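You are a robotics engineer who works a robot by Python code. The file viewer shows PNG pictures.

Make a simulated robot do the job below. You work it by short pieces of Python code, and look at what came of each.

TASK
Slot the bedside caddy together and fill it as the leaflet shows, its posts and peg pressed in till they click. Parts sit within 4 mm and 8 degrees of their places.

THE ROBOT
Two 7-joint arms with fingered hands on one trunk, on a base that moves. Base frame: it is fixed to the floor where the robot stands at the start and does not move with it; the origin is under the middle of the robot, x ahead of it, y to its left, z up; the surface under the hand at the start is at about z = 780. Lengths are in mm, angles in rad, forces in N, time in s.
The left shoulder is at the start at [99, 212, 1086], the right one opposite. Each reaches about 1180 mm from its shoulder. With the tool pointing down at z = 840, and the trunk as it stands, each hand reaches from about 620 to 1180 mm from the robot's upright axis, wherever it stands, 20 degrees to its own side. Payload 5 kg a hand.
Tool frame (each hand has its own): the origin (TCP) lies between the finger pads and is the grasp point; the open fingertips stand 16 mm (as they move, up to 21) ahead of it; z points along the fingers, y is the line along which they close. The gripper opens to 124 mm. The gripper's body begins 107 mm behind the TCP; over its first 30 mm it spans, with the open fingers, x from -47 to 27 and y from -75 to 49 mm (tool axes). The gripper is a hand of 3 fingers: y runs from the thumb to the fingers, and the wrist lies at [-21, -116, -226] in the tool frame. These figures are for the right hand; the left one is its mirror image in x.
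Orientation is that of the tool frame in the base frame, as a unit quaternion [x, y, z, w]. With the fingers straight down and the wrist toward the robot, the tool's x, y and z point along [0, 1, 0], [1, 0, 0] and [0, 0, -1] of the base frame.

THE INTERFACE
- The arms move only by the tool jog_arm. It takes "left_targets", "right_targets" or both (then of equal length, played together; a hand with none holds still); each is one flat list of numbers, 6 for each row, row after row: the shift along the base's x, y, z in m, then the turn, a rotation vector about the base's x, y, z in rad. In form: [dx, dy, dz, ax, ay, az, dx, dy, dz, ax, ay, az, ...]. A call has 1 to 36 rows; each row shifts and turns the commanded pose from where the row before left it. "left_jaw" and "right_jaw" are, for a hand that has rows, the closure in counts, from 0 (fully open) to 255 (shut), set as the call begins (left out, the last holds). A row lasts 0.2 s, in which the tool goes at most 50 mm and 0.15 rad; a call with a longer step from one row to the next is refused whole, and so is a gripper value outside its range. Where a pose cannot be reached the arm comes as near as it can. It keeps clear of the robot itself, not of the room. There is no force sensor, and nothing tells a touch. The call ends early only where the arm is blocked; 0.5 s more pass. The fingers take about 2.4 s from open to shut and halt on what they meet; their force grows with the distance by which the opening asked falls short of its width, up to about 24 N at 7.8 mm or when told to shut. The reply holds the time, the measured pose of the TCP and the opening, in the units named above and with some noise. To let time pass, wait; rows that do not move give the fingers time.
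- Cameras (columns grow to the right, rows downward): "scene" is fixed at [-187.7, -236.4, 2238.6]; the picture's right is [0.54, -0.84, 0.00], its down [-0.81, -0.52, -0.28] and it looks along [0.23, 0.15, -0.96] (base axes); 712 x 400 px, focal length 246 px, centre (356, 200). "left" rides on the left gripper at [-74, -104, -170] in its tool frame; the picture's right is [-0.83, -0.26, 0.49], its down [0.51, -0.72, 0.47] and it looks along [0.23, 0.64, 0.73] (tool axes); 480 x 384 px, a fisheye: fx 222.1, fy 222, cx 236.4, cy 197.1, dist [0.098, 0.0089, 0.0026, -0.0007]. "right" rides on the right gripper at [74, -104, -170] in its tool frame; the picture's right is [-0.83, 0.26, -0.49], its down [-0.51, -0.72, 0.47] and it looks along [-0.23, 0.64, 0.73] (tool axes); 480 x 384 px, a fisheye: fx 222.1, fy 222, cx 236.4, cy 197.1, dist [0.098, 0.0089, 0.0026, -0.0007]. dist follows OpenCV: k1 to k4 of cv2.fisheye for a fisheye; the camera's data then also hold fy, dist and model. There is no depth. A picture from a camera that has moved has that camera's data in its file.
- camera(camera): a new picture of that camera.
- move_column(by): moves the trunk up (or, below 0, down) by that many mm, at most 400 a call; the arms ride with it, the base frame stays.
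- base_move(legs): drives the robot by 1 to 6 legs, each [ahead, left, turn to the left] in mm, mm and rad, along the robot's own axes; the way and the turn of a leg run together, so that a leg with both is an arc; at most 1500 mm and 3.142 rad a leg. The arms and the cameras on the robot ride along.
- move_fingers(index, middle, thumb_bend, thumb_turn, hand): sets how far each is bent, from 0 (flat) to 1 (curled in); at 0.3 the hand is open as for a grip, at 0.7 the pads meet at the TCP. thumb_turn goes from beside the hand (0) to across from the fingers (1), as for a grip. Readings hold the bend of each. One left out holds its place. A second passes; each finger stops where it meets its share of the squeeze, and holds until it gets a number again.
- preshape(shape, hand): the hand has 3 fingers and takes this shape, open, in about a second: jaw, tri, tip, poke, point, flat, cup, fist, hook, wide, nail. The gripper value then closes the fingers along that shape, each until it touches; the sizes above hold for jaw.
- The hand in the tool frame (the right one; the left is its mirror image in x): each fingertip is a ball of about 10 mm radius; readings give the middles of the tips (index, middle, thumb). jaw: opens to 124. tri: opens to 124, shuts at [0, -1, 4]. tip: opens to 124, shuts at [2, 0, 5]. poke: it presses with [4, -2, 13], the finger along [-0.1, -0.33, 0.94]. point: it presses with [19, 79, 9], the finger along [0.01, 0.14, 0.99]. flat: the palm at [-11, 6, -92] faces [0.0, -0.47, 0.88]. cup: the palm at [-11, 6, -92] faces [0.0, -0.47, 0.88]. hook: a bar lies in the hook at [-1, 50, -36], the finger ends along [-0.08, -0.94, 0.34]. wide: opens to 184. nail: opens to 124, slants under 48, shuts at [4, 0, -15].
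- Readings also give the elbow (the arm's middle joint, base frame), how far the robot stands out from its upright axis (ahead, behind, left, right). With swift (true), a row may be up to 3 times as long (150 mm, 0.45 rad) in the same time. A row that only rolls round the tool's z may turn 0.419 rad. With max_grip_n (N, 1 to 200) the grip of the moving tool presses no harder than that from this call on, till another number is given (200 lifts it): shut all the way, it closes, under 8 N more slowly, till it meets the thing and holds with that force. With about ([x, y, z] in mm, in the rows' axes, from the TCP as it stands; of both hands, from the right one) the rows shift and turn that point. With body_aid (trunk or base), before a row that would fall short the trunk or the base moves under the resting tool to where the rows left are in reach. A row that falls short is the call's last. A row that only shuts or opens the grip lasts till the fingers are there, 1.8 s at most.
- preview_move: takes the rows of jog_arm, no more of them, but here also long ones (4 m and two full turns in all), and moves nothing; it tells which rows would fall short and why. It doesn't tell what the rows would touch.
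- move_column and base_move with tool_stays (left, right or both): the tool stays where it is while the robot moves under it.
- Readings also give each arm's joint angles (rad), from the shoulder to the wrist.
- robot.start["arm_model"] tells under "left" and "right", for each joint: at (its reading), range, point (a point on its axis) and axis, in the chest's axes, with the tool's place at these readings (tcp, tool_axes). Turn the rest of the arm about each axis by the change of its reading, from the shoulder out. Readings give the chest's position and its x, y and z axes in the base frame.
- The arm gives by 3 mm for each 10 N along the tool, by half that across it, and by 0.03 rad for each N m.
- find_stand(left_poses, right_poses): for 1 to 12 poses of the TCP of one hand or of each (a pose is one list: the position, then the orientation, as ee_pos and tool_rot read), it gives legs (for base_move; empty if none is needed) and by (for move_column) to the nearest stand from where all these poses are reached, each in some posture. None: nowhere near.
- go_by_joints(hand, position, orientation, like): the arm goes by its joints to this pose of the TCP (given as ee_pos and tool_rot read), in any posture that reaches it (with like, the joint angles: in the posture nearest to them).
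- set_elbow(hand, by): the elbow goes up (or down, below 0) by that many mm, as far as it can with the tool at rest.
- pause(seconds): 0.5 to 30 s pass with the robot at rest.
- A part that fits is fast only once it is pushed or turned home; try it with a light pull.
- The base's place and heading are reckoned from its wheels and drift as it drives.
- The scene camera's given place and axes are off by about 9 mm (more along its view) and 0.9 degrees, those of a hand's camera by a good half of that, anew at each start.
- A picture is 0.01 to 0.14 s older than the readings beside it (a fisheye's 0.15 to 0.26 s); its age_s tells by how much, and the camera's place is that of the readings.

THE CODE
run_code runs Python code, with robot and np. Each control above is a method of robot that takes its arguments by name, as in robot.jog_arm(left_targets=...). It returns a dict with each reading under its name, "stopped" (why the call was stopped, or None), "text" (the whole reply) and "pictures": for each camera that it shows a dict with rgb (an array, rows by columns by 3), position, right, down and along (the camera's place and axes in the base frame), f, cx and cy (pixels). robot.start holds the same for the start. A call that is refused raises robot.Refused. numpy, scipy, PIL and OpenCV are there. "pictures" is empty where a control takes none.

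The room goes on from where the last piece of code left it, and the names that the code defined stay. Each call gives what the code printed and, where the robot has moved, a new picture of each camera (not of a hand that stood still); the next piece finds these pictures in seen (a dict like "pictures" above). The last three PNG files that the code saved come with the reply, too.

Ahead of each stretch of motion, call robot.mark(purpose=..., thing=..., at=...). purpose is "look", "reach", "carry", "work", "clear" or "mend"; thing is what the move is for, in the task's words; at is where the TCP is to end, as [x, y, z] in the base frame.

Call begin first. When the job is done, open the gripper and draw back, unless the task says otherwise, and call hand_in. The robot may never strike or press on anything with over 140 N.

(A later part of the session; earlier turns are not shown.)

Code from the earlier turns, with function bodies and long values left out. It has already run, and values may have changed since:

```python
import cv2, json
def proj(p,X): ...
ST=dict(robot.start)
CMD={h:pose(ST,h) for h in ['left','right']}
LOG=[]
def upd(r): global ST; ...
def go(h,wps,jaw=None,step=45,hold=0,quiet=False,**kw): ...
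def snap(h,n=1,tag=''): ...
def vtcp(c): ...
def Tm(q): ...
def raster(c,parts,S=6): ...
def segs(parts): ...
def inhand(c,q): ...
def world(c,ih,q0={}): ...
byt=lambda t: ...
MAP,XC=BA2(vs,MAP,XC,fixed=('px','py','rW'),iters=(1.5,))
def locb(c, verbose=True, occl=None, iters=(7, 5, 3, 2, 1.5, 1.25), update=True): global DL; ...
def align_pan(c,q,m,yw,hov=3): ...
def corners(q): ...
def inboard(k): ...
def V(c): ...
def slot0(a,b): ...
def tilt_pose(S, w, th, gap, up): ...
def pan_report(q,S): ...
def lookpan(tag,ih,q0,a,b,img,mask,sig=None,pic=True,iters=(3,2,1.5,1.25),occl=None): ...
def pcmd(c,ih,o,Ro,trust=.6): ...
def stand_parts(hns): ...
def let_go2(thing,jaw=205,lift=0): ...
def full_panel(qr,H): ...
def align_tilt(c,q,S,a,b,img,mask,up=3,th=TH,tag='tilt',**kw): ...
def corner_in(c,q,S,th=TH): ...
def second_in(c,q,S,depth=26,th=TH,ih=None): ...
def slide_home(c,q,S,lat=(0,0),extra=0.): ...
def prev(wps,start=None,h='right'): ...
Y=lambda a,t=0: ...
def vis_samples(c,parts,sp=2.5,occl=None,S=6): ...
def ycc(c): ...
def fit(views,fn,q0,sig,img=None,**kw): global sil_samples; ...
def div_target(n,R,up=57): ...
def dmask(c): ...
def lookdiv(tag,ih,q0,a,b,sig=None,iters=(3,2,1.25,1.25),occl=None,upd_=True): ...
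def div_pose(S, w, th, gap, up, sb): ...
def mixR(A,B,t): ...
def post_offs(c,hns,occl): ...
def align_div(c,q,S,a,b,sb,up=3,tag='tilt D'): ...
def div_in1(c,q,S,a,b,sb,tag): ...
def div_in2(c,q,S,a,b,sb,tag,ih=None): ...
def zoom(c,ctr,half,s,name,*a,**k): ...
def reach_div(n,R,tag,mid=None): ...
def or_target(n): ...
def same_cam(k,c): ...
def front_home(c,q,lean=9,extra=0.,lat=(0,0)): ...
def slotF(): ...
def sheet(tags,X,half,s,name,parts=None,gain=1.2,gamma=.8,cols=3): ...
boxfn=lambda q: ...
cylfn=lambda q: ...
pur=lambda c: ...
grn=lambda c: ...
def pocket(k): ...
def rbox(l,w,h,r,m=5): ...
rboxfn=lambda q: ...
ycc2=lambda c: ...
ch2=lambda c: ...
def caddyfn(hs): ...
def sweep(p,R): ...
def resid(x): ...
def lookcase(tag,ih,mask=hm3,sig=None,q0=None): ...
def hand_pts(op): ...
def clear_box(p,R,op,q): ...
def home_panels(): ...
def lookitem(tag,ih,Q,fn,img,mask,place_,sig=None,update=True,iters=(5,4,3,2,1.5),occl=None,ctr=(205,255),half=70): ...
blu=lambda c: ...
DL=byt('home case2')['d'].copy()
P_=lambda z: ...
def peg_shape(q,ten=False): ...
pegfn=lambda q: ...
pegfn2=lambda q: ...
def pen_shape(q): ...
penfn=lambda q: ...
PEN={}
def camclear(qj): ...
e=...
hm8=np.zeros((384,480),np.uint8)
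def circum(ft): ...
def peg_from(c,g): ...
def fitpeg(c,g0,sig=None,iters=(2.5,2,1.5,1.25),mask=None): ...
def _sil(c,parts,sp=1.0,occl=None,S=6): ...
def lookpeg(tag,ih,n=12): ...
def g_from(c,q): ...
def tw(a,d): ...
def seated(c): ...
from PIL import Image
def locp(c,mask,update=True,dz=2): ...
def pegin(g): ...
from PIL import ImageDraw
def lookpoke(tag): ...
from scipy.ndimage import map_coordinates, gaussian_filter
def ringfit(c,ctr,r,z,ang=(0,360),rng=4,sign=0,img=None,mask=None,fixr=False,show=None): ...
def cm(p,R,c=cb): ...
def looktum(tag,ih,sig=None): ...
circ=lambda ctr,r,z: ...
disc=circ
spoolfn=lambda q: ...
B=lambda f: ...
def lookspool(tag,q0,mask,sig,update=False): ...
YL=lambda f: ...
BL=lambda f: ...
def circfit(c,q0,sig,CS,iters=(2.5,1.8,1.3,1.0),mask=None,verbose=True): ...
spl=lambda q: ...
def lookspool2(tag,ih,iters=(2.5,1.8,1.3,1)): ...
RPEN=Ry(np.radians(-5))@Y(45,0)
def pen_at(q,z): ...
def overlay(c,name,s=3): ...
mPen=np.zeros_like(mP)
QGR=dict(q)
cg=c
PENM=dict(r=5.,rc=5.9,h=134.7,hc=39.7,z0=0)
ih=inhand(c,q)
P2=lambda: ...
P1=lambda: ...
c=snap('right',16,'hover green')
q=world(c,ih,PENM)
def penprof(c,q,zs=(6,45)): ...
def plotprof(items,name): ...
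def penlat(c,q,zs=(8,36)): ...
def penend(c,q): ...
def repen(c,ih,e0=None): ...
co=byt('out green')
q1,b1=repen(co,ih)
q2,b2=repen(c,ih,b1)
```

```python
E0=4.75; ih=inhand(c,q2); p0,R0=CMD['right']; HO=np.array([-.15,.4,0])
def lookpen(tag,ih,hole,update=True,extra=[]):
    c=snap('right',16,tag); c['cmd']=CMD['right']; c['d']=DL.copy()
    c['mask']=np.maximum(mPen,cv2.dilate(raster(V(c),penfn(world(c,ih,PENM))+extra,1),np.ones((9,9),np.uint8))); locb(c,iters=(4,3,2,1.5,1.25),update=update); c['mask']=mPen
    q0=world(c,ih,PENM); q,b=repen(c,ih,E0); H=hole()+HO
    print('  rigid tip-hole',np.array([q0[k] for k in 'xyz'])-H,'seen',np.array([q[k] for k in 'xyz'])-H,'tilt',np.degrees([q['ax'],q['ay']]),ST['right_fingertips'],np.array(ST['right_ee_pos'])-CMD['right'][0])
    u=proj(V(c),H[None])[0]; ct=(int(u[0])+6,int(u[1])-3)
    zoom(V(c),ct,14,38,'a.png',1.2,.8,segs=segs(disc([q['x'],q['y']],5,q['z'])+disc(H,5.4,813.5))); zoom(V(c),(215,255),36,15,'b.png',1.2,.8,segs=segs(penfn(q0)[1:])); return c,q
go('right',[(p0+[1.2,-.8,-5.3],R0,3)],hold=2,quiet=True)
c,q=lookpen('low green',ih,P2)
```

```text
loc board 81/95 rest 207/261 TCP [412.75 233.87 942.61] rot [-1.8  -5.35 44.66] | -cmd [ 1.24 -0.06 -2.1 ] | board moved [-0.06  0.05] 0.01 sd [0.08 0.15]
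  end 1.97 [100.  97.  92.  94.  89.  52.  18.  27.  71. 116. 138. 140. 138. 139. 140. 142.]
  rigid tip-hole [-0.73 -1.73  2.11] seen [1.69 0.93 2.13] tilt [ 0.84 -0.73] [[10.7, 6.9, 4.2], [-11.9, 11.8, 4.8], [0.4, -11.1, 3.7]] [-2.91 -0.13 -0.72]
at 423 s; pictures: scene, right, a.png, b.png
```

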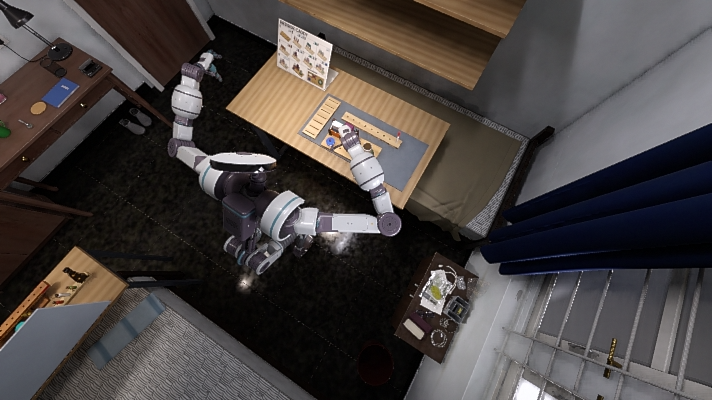

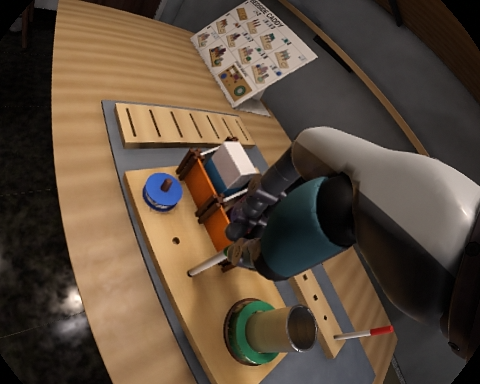

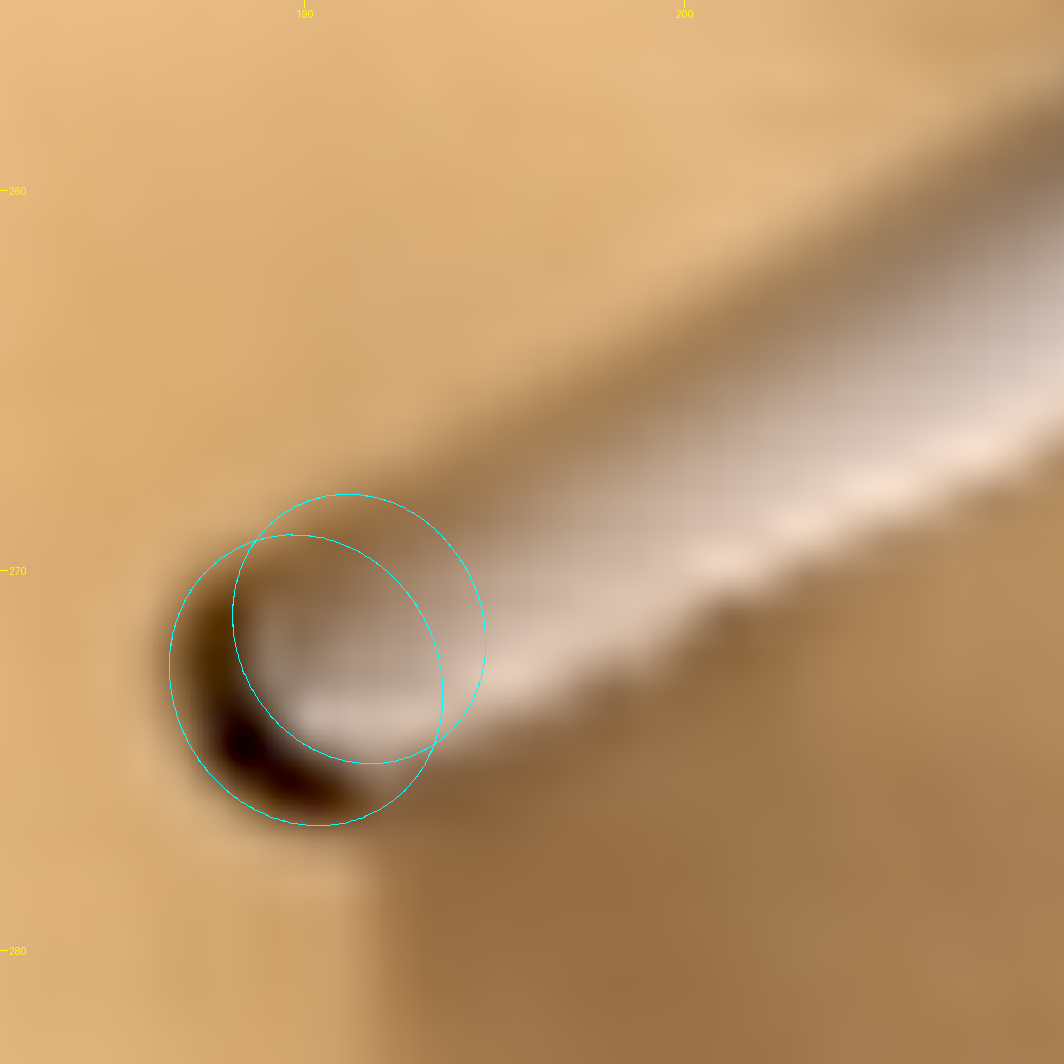

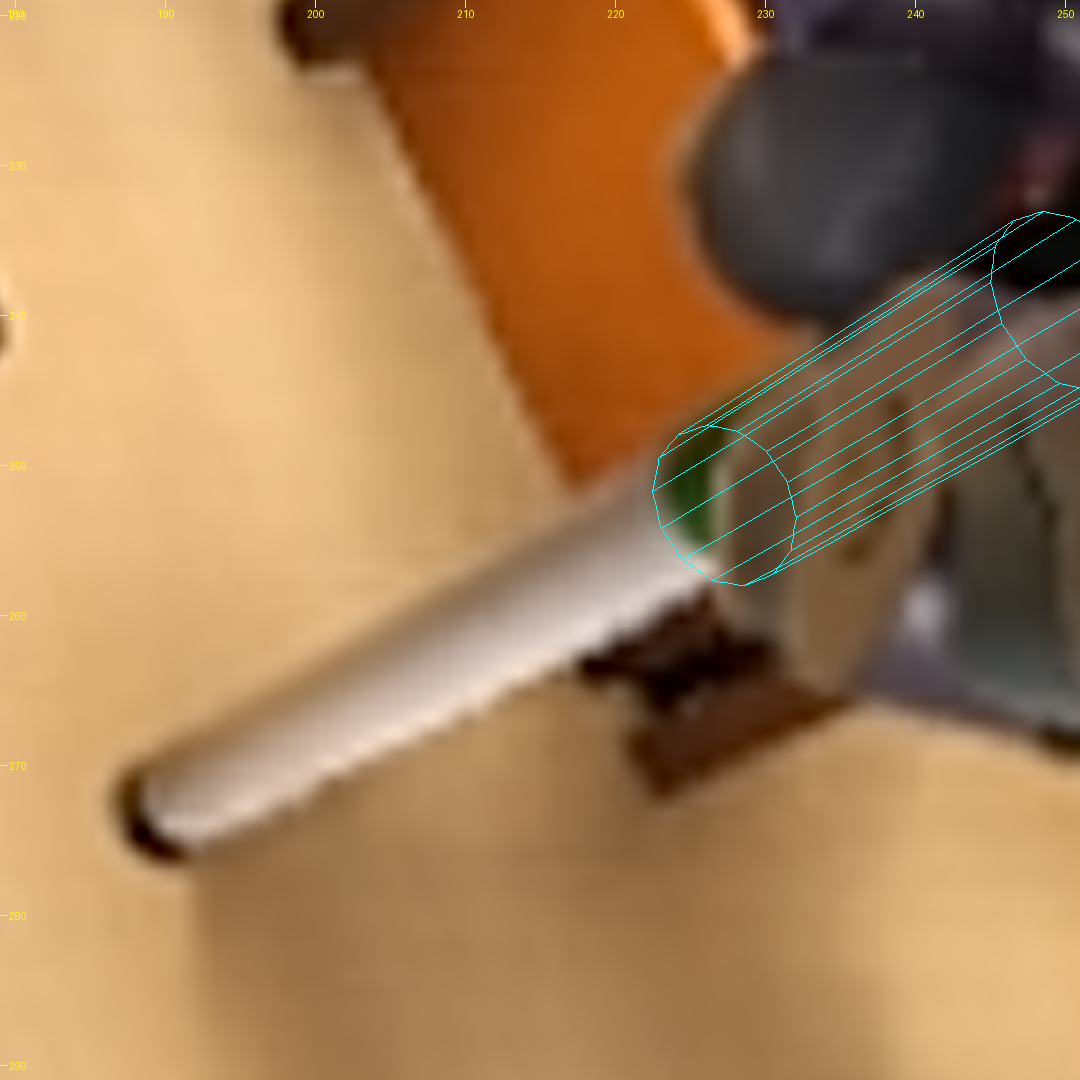

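```python
import time
ih=inhand(c,q)
for i in range(4):
    time.sleep(.3); cc=snap('right',6,'tmp'); LOG.pop(); cc['d']=c['d']; cc['cmd']=CMD['right']
    for k in('position','right','down','along'): cc[k]=c[k]
    qq,b=repen(cc,ih,E0); r=robot.camera(camera='right'); print(r.get('t'),r['pictures']['right'].get('age_s'),np.array([qq[k] for k in 'xyz'])-P2()-HO, np.abs(cc['f32']-c['f32']).mean())
a=np.hstack([np.clip((x['f32'][215:290,180:260]/255)**.7*1.4,0,1)*255 for x in (byt('out green'),byt('hover green'),c)]).astype(np.uint8)
Image.fromarray(a).resize((1680,525),Image.BICUBIC).save('a.png')
```

```text
end 4.7 [104. 101.  98.  96.  93.  89.  92.  81.  38.  13.  34.  81. 120. 133. 132. 131.]
None 0.199 [1.75 0.82 2.13] 3.7938776
  end 4.7 [110. 107. 104. 102.  99.  94.  98.  85.  41.  15.  36.  86. 127. 141. 140. 140.]
None 0.199 [1.76 0.83 2.13] 0.84914714
  end 4.7 [110. 107. 104. 102.  99.  95.  98.  86.  41.  15.  36.  86. 127. 141. 140. 139.]
None 0.199 [1.76 0.83 2.13] 0.81384766
  end 4.7 [106. 103. 100.  97.  95.  91.  93.  82.  39.  14.  34.  82. 122. 136. 135. 134.]
None 0.199 [1.75 0.82 2.13] 2.5215902
at 423 s; pictures: a.png
```

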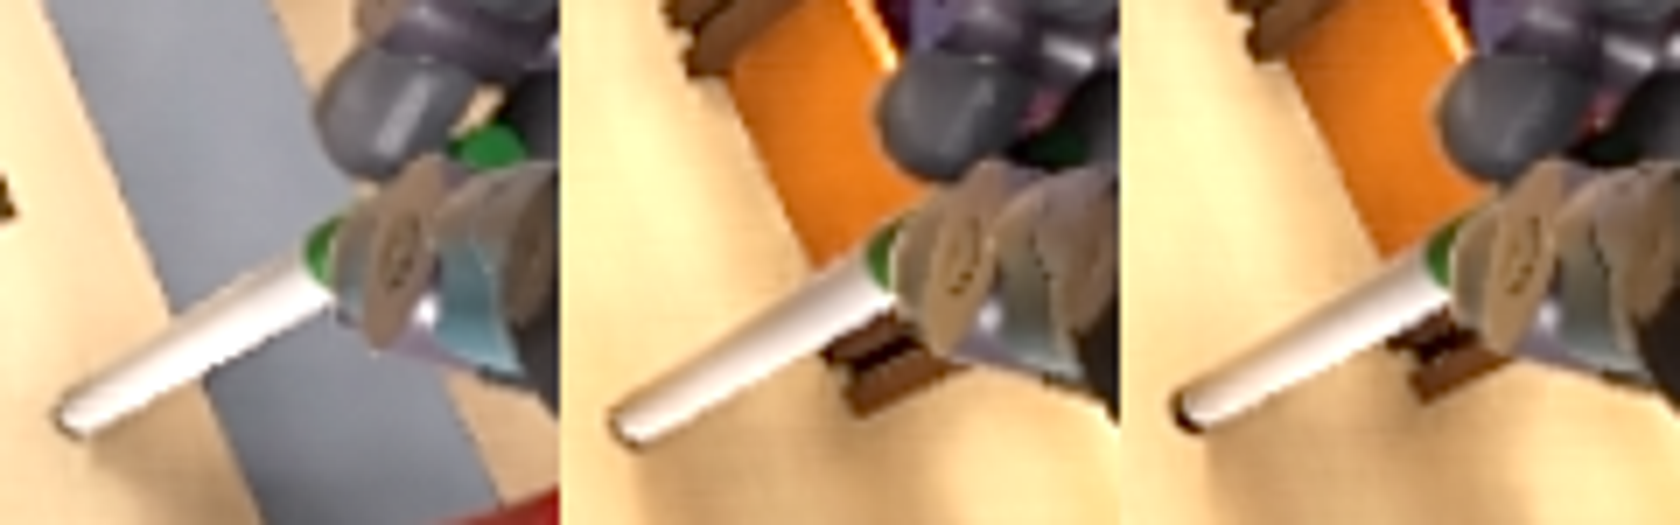

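```python
def quick(n=8):
    cc=snap('right',n,'tmp'); LOG.pop(); cc['cmd']=CMD['right']; cc['d']=DL.copy(); cc['mask']=np.maximum(mPen,cv2.dilate(raster(V(cc),penfn(world(cc,ih,PENM)),1),np.ones((11,11),np.uint8))); locb(cc,iters=(3,2,1.5,1.25),update=False,verbose=False); return cc
for i in range(4):
    upd(robot.pause(seconds=.5+.13*i)); cc=quick(); qq,b=repen(cc,ih,E0); print(ST['t'],'tip-hole',np.array([qq[k] for k in 'xyz'])-P2()-HO,'in hand',inhand(cc,qq)[0],'TCP',vtcp(cc)[0],ST['right_fingertips'])
```

```text
end 4.62 [109. 107. 104. 101.  97.  96. 100.  86.  41.  17.  36.  84. 125. 139. 138. 138.]
423.1 tip-hole [1.85 1.14 2.06] in hand [  6.78  -5.05 126.79] TCP [412.7  234.13 942.55] [[10.7, 6.9, 4.2], [-11.9, 11.8, 4.8], [0.4, -11.1, 3.7]]
  end 4.67 [108. 106. 103. 100.  96.  94.  99.  85.  41.  16.  36.  85. 126. 140. 138. 137.]
423.7 tip-hole [1.79 1.23 2.14] in hand [  6.81  -5.09 126.78] TCP [412.7  234.23 942.63] [[10.7, 6.9, 4.2], [-11.9, 11.8, 4.8], [0.4, -11.1, 3.7]]
  end 4.67 [105. 102. 100.  97.  93.  91.  96.  82.  39.  16.  35.  82. 122. 135. 134. 133.]
424.5 tip-hole [1.79 1.19 2.15] in hand [  6.81  -5.08 126.78] TCP [412.71 234.19 942.64] [[10.7, 6.9, 4.2], [-11.9, 11.8, 4.8], [0.4, -11.1, 3.7]]
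  end 4.67 [109. 106. 103. 100.  96.  94.  99.  85.  41.  16.  37.  86. 126. 140. 138. 138.]
425.4 tip-hole [1.8  1.17 2.14] in hand [  6.8   -5.09 126.78] TCP [412.71 234.17 942.62] [[10.7, 6.9, 4.2], [-11.9, 11.8, 4.8], [0.4, -11.1, 3.7]]
at 425 s; pictures: scene
```

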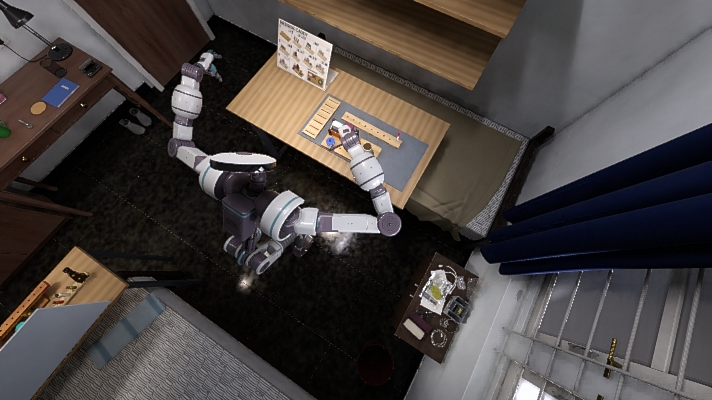

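```python
ih=inhand(cc,qq); p0,R0=CMD['right']
go('right',[(p0+[-1.6,-1.1,-.9],R0)],hold=3,quiet=True)
c,q=lookpen('ctr green',ih,P2)
```

```text
loc board 83/90 rest 204/261 TCP [411.69 233.02 942.66] rot [-1.8  -5.38 44.67] | -cmd [ 1.78  0.19 -1.16] | board moved [-0.01  0.04] -0.03 sd [0.08 0.15]
  end 4.49 [110. 107. 104. 101.  98.  96. 100.  86.  45.  43.  89. 125. 135. 133. 134. 136.]
  rigid tip-hole [ 0.8  -0.04  2.17] seen [ 1.06 -0.    2.18] tilt [ 0.83 -0.92] [[10.7, 6.9, 4.2], [-11.9, 11.8, 4.8], [0.4, -11.1, 3.7]] [-1.41 -0.23 -1.42]
at 426 s; pictures: scene, a.png, b.png
```

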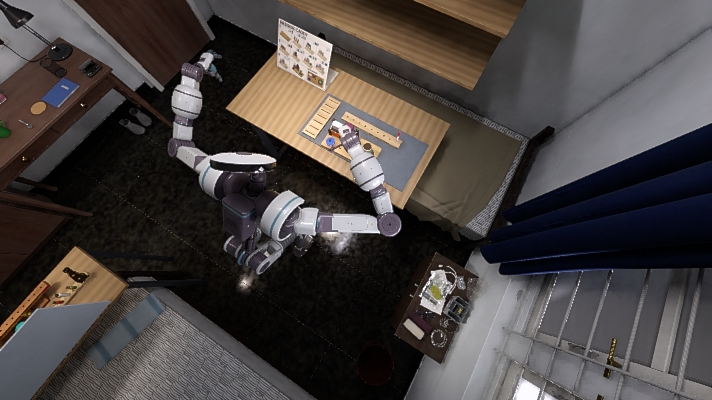

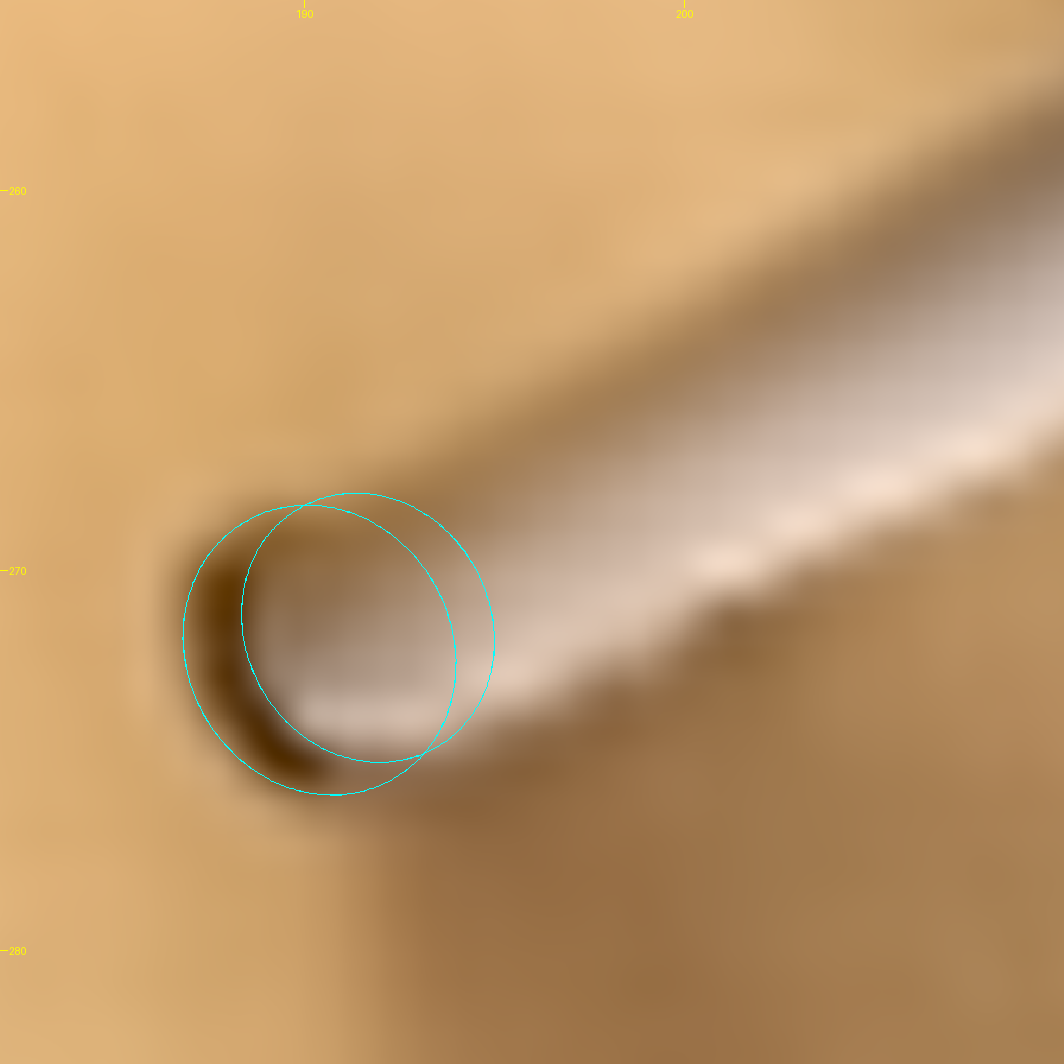

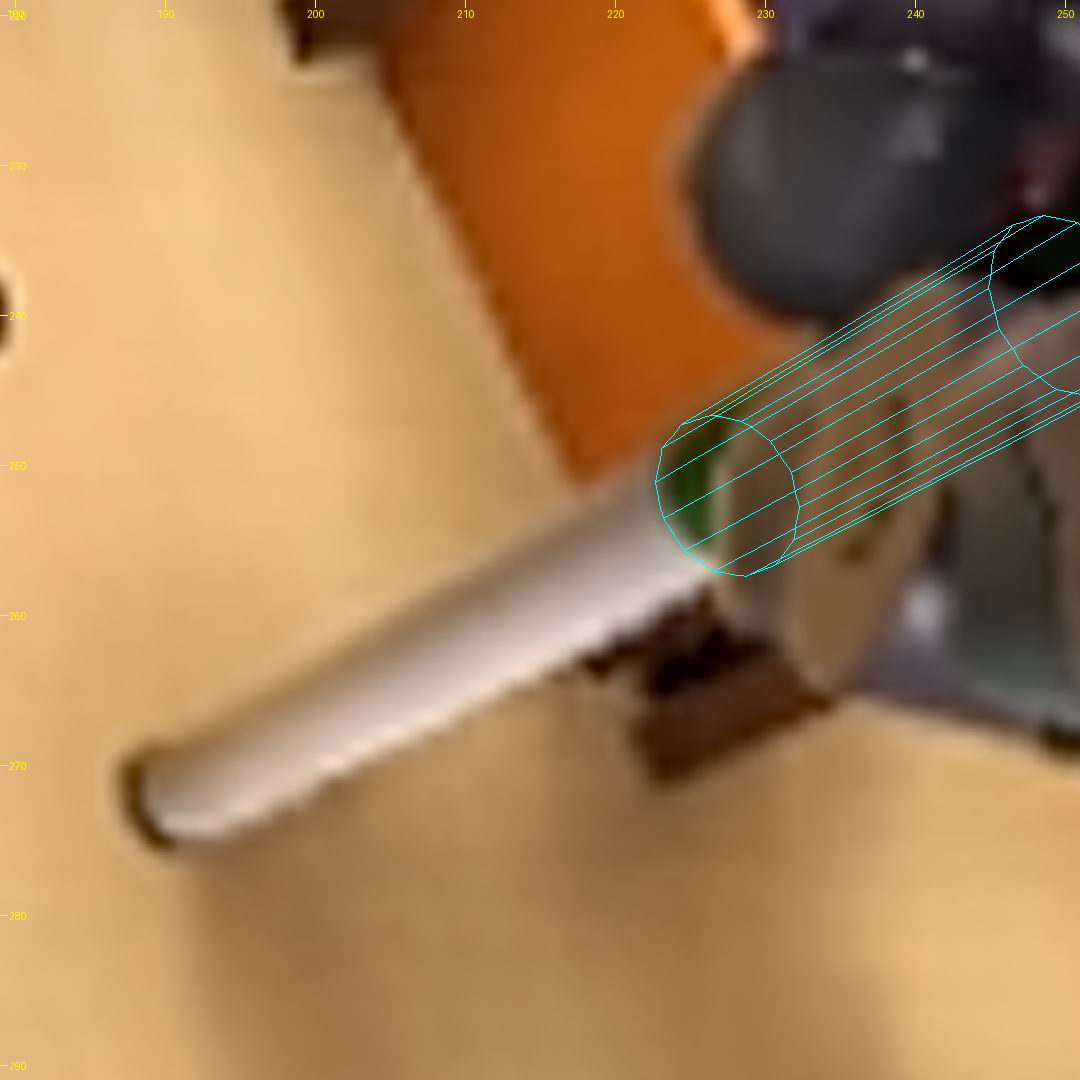

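```python
p0,R0=CMD['right']
go('right',[(p0+[-.7,0,-.5],R0),(p0+[-.7,0,-.5],R0),(p0+[-.6,0,-5.5],R0,1.7)],hold=2,quiet=True)
c,q=lookpen('in green',ih,P2)
```

```text
loc board 82/91 rest 193/255 TCP [411.9  232.56 936.06] rot [-1.78 -5.38 44.67] | -cmd [ 2.59 -0.27 -2.26] | board moved [ 0.11 -0.21] -0.02 sd [0.08 0.16]
  end 1.32 [ 94.  92.  90.  90.  85.  76.  83. 108. 126. 130. 130. 130. 132. 133. 136. 138.]
  rigid tip-hole [ 0.88 -0.27 -4.43] seen [ 4.28  0.16 -4.33] tilt [ 1.03 -2.39] [[10.7, 6.9, 4.2], [-11.9, 11.8, 4.8], [0.4, -11.1, 3.7]] [ 0.79 -0.83 -2.72]
at 428 s; pictures: scene, right, a.png, b.png
```

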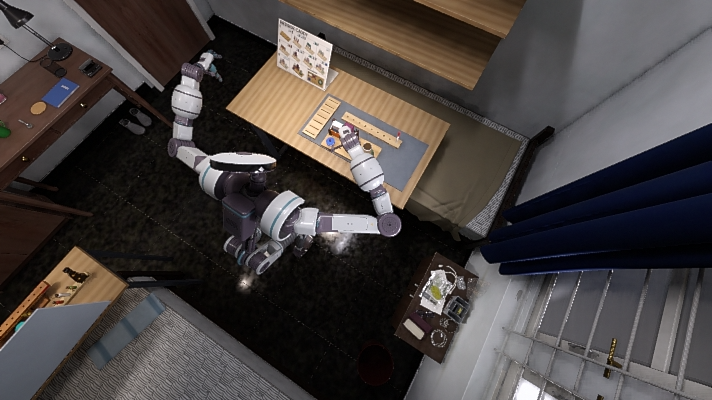

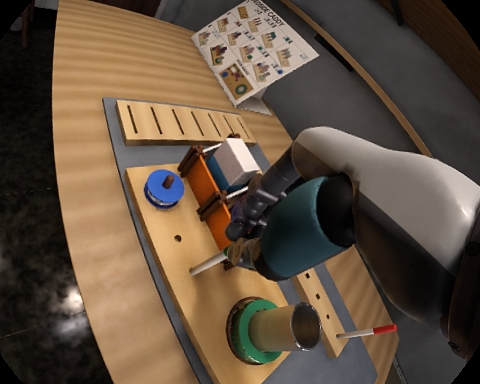

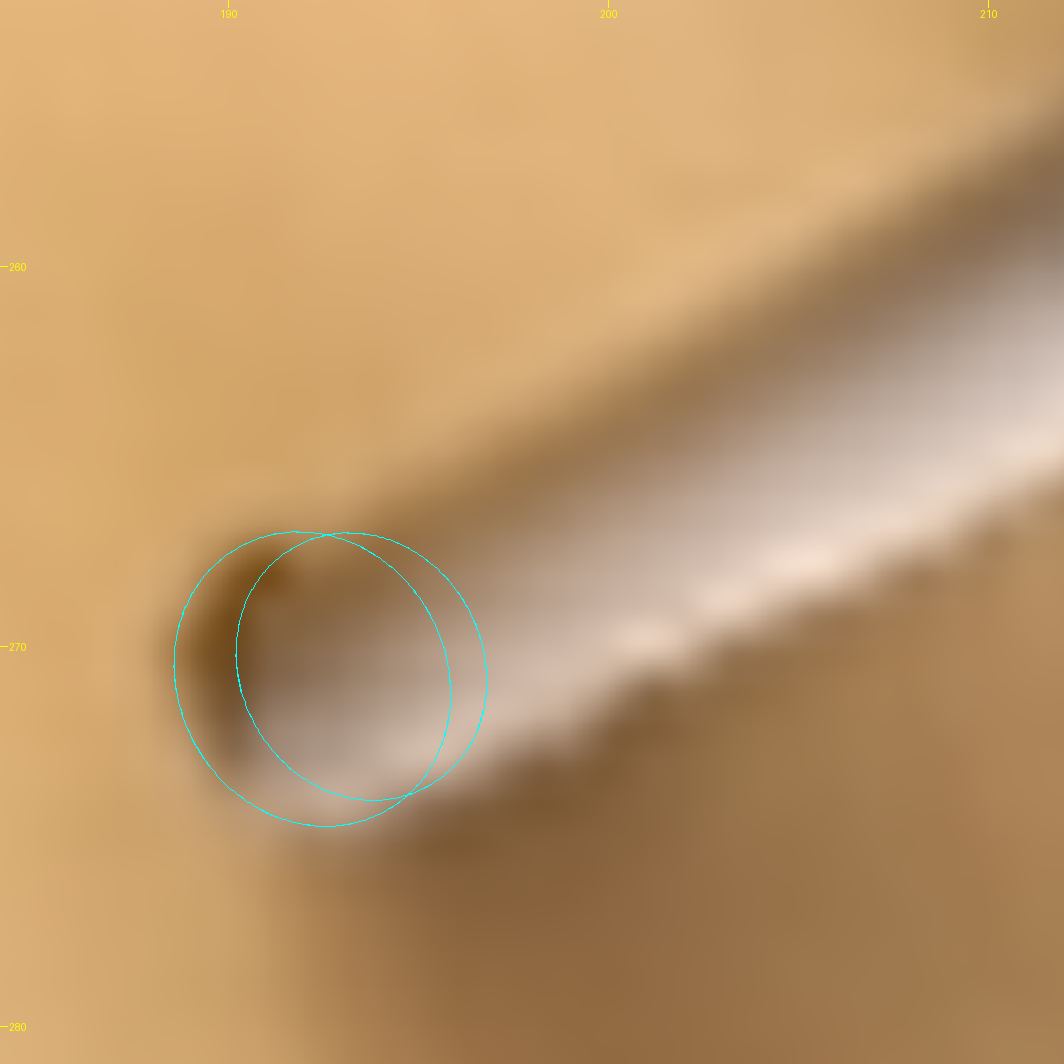

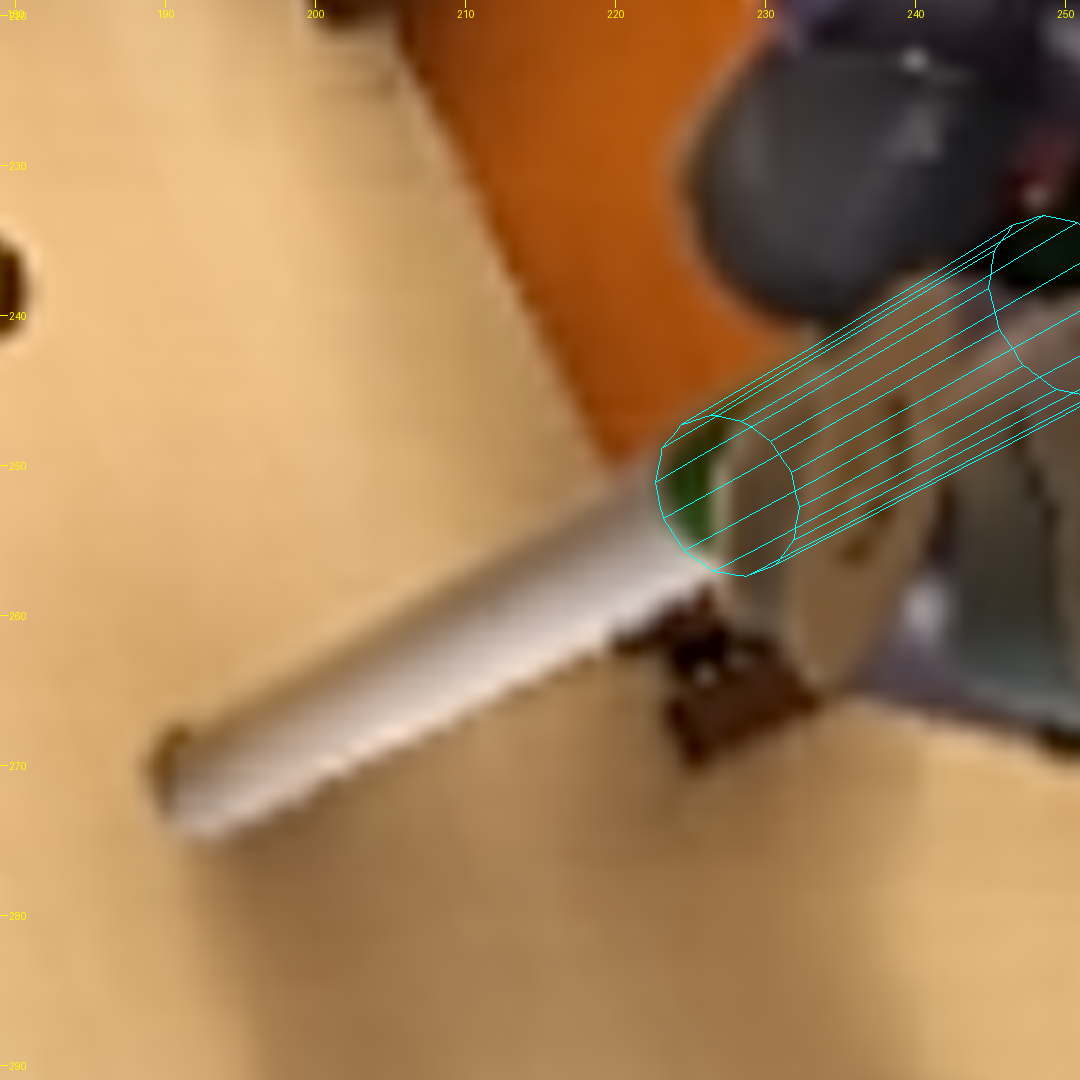

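```python
p0,R0=CMD['right']
go('right',[(p0+[-.3,.2,-12],R0,3)],hold=2,quiet=True)
c,q=lookpen('home green',ih,P2)
```

```text
loc board 76/91 rest 178/250 TCP [411.19 233.69 926.52] rot [-1.78 -5.45 44.71] | -cmd [2.18 0.66 0.2 ] | board moved [-0.02  0.02] 0.02 sd [0.08 0.15]
  end 0.81 [ 68.  90. 121. 132. 130. 129. 131. 134. 136. 138. 139. 141. 143. 144. 146. 147.]
  rigid tip-hole [  0.33   0.9  -13.96] seen [  4.29   0.99 -13.83] tilt [ 0.89 -2.72] [[10.7, 6.9, 4.2], [-11.9, 11.8, 4.8], [0.4, -11.1, 3.7]] [-1.11 -0.43  0.38]
at 429 s; pictures: scene, right, a.png, b.png
```

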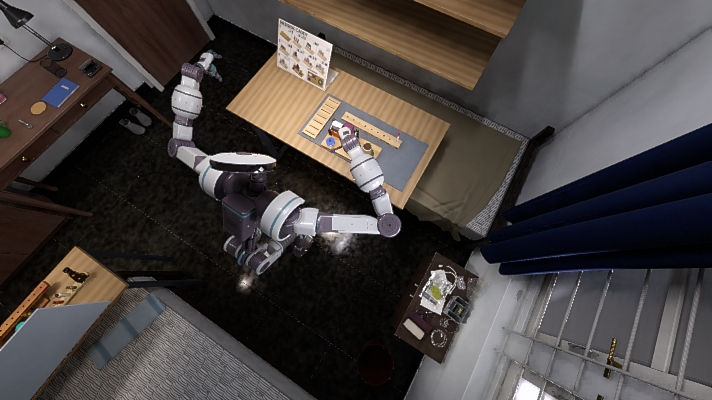

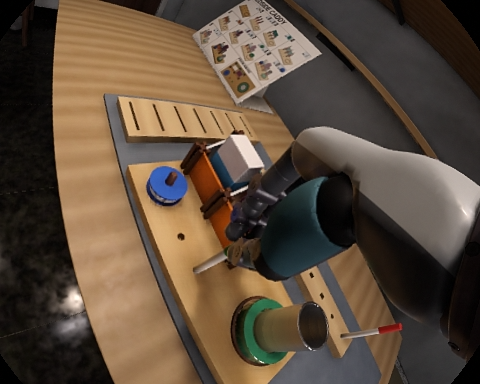

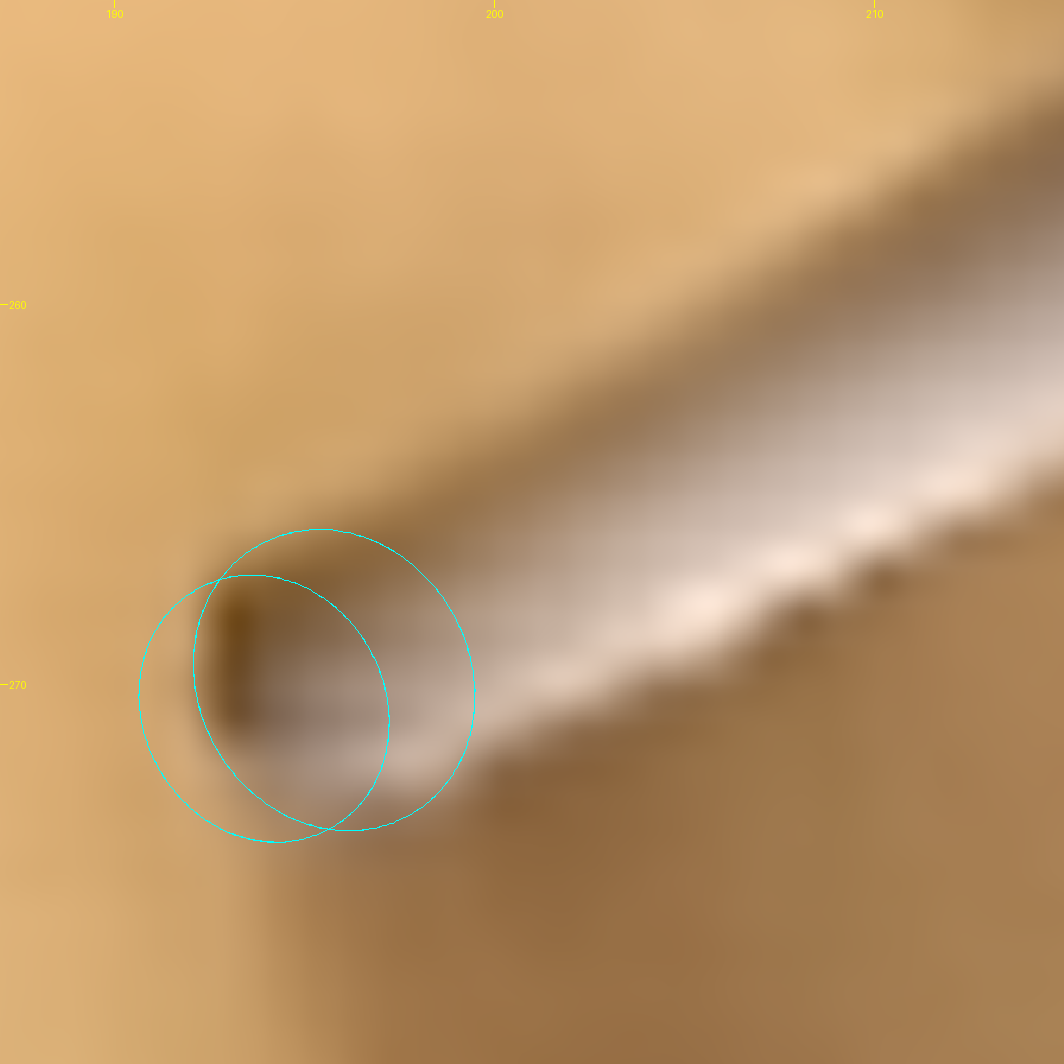

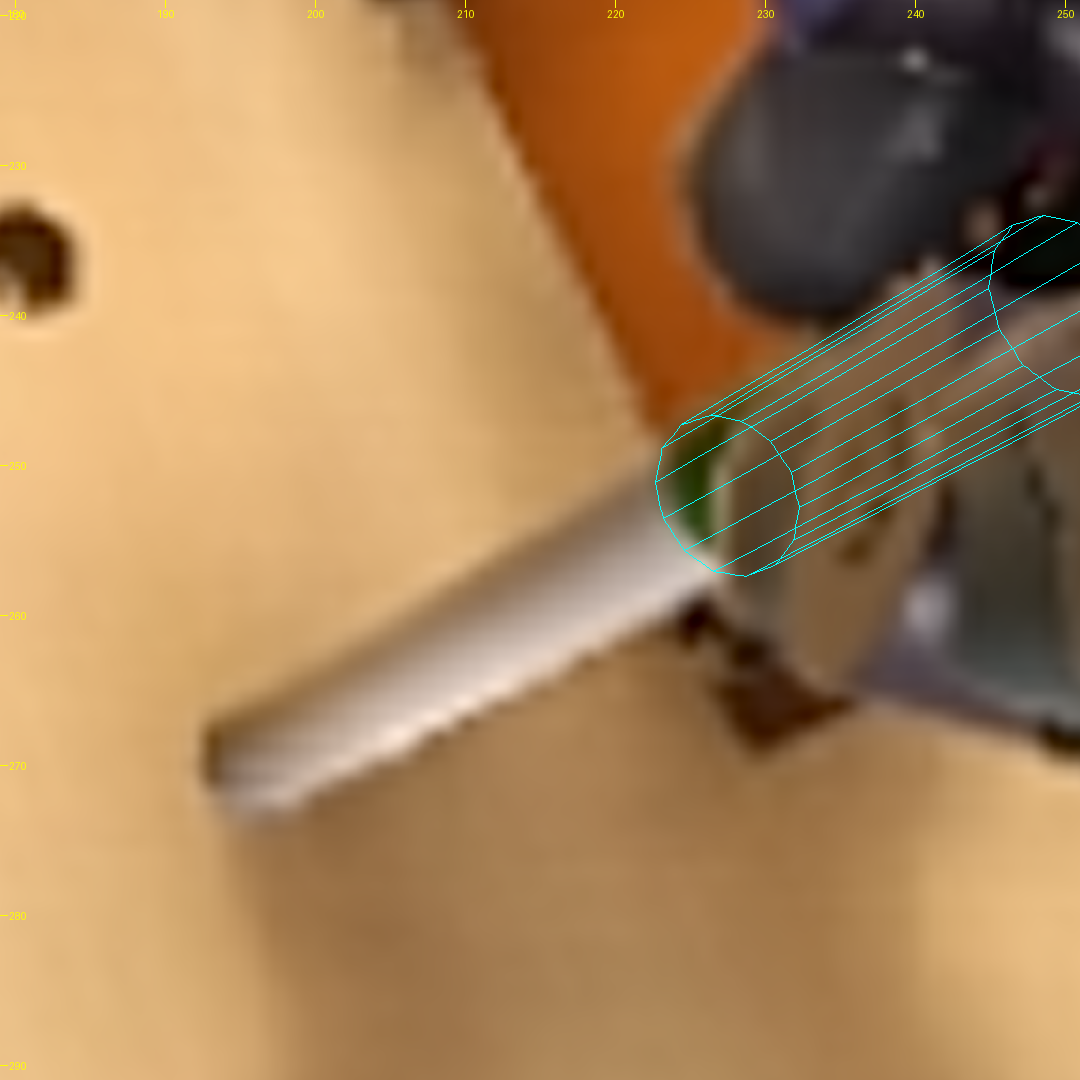

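```python
p0,R0=CMD['right']
robot.mark(purpose='clear',thing='green pen',at=[411.,234.,965.])
pT=np.array([648.9,.5,916.5])-RPEN@np.array([0,2.3,4.5]); pc=pT-[4.2,-1.8,-2.8]
W=[(p0+[0,0,2],R0),(p0+[0,0,2],R0),(p0+[0,0,2],R0),(p0+[0,0,2],R0),(p0+[0,0,40],R0,13),(np.array([450,175,985.]),R0),(pc+[-30,22,55],R0),(pc+[0,0,36],R0,25),(pc,R0,12)]
print(prev([(w[0],w[1]) for w in W]))
go('right',W[:5],jaw=188,quiet=True)
robot.mark(purpose='reach',thing='red pen',at=[float(x) for x in pT])
go('right',W[5:],hold=2,quiet=True); print(ST['right_fingertips'],ST['right_opening'])
c=snap('right',12,'at red'); c['cmd']=CMD['right']; c['d']=byt('at green')['d'].copy(); DL=c['d'].copy()
QR0=dict(PEN['red'],x=648.9,y=.5,ax=0,ay=0)
c['mask']=np.maximum(hm8,cv2.dilate(raster(V(c),penfn(QR0),1),np.ones((9,9),np.uint8))); locb(c,update=False); c['mask']=hm8
QR1=fit([c],penfn,QR0,dict(x=2,y=2,ax=.02,ay=.02),img=ycc2,thr=3,iters=(3,2,1.5,1.25),mask=hm8)
pv,Rv=vtcp(c); print('axis',Rv.T@(pen_at(QR1,916.5)-pv))
zoom(V(c),(220,255),45,12,'a.png',1.4,.7,segs=segs(penfn(QR1)))
```

```text
['every row is in reach']
[[11.9, 24.8, 4.4], [-12.5, 26.1, 4.4], [-0.4, -26.8, 3.3]] 32.3
loc board 43/52 rest 250/295 TCP [646.49  -0.55 921.8 ] rot [-1.72 -5.   44.96] | -cmd [ 3.8  -1.22 -1.84] | board moved [ 0.51 -0.51] 0.11 sd [0.12 0.16]
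x=648.58(0.21) y=-0.59(0.05) ax=-0.08(0.06) ay=0.97(0.33) | n [326] med [0.15]
axis [-2.37  2.47  5.63]
at 434 s; pictures: scene, right, a.png
```

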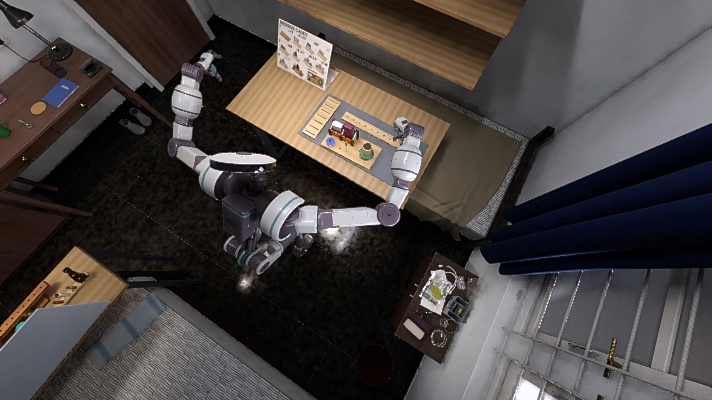

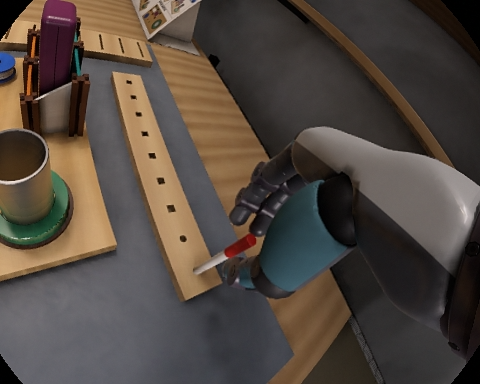

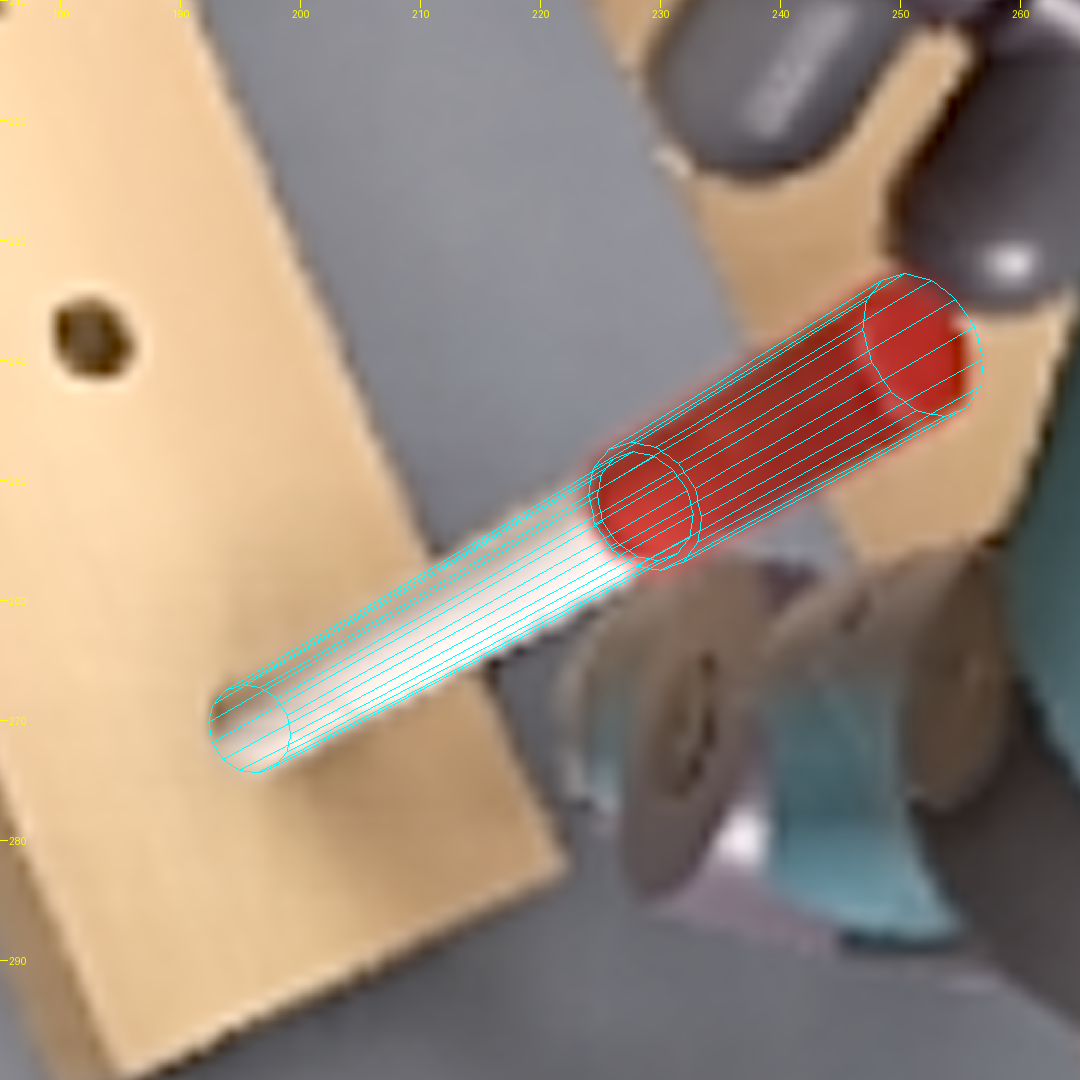

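```python
p0,R0=CMD['right']; d=Rv@np.array([-1.5,-.5,0]); d[2]=-.3
go('right',[(p0+d,R0)],jaw=255,hold=7,quiet=True,max_grip_n=6); print(ST['right_fingertips'],ST['right_opening'])
c=snap('right',12,'grip red'); c['cmd']=CMD['right']; c['d']=DL.copy()
c['mask']=np.maximum(mPen,cv2.dilate(raster(V(c),penfn(QR1),1),np.ones((9,9),np.uint8))); locb(c,update=False); c['mask']=mPen
q=fit([c],penfn,dict(QR1,ay=0),dict(x=1,y=1,ax=.02,ay=.02),img=ycc2,thr=3,iters=(3,2,1.5,1.25),mask=mPen)
pv,Rv=vtcp(c); print('axis at pinch',Rv.T@(pen_at(q,pv[2]-4.5)-pv))
zoom(V(c),(215,255),35,15,'a.png',1.4,.7,segs=segs(penfn(q)))
tipw=np.array([q['x'],q['y'],q['z']])-14*Tm(q)[:,2]; qr_=dict(PENM,x=tipw[0],y=tipw[1],z=tipw[2],ax=q['ax'],ay=q['ay']); ihr=inhand(c,qr_); print(ihr[0],ihr[1][:,2])
```

```text
[[12.6, 5.9, 5.0], [-12.6, 8.9, 5.1], [0.5, -14.5, 3.4]] 0.0
loc board 44/57 rest 257/294 TCP [647.38  -2.15 922.01] rot [-1.73 -5.02 44.92] | -cmd [ 3.98 -1.41 -1.33] | board moved [ 0.84 -5.67] 0.11 sd [0.12 0.15]
x=648.52(0.18) y=-0.54(0.05) ax=0.64(0.09) ay=0.15(0.46) | n [281] med [0.14]
axis at pinch [-0.46  0.99  4.61]
[  8.04  -6.53 126.44] [-0.07  0.06 -1.  ]
at 436 s; pictures: scene, right, a.png
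```

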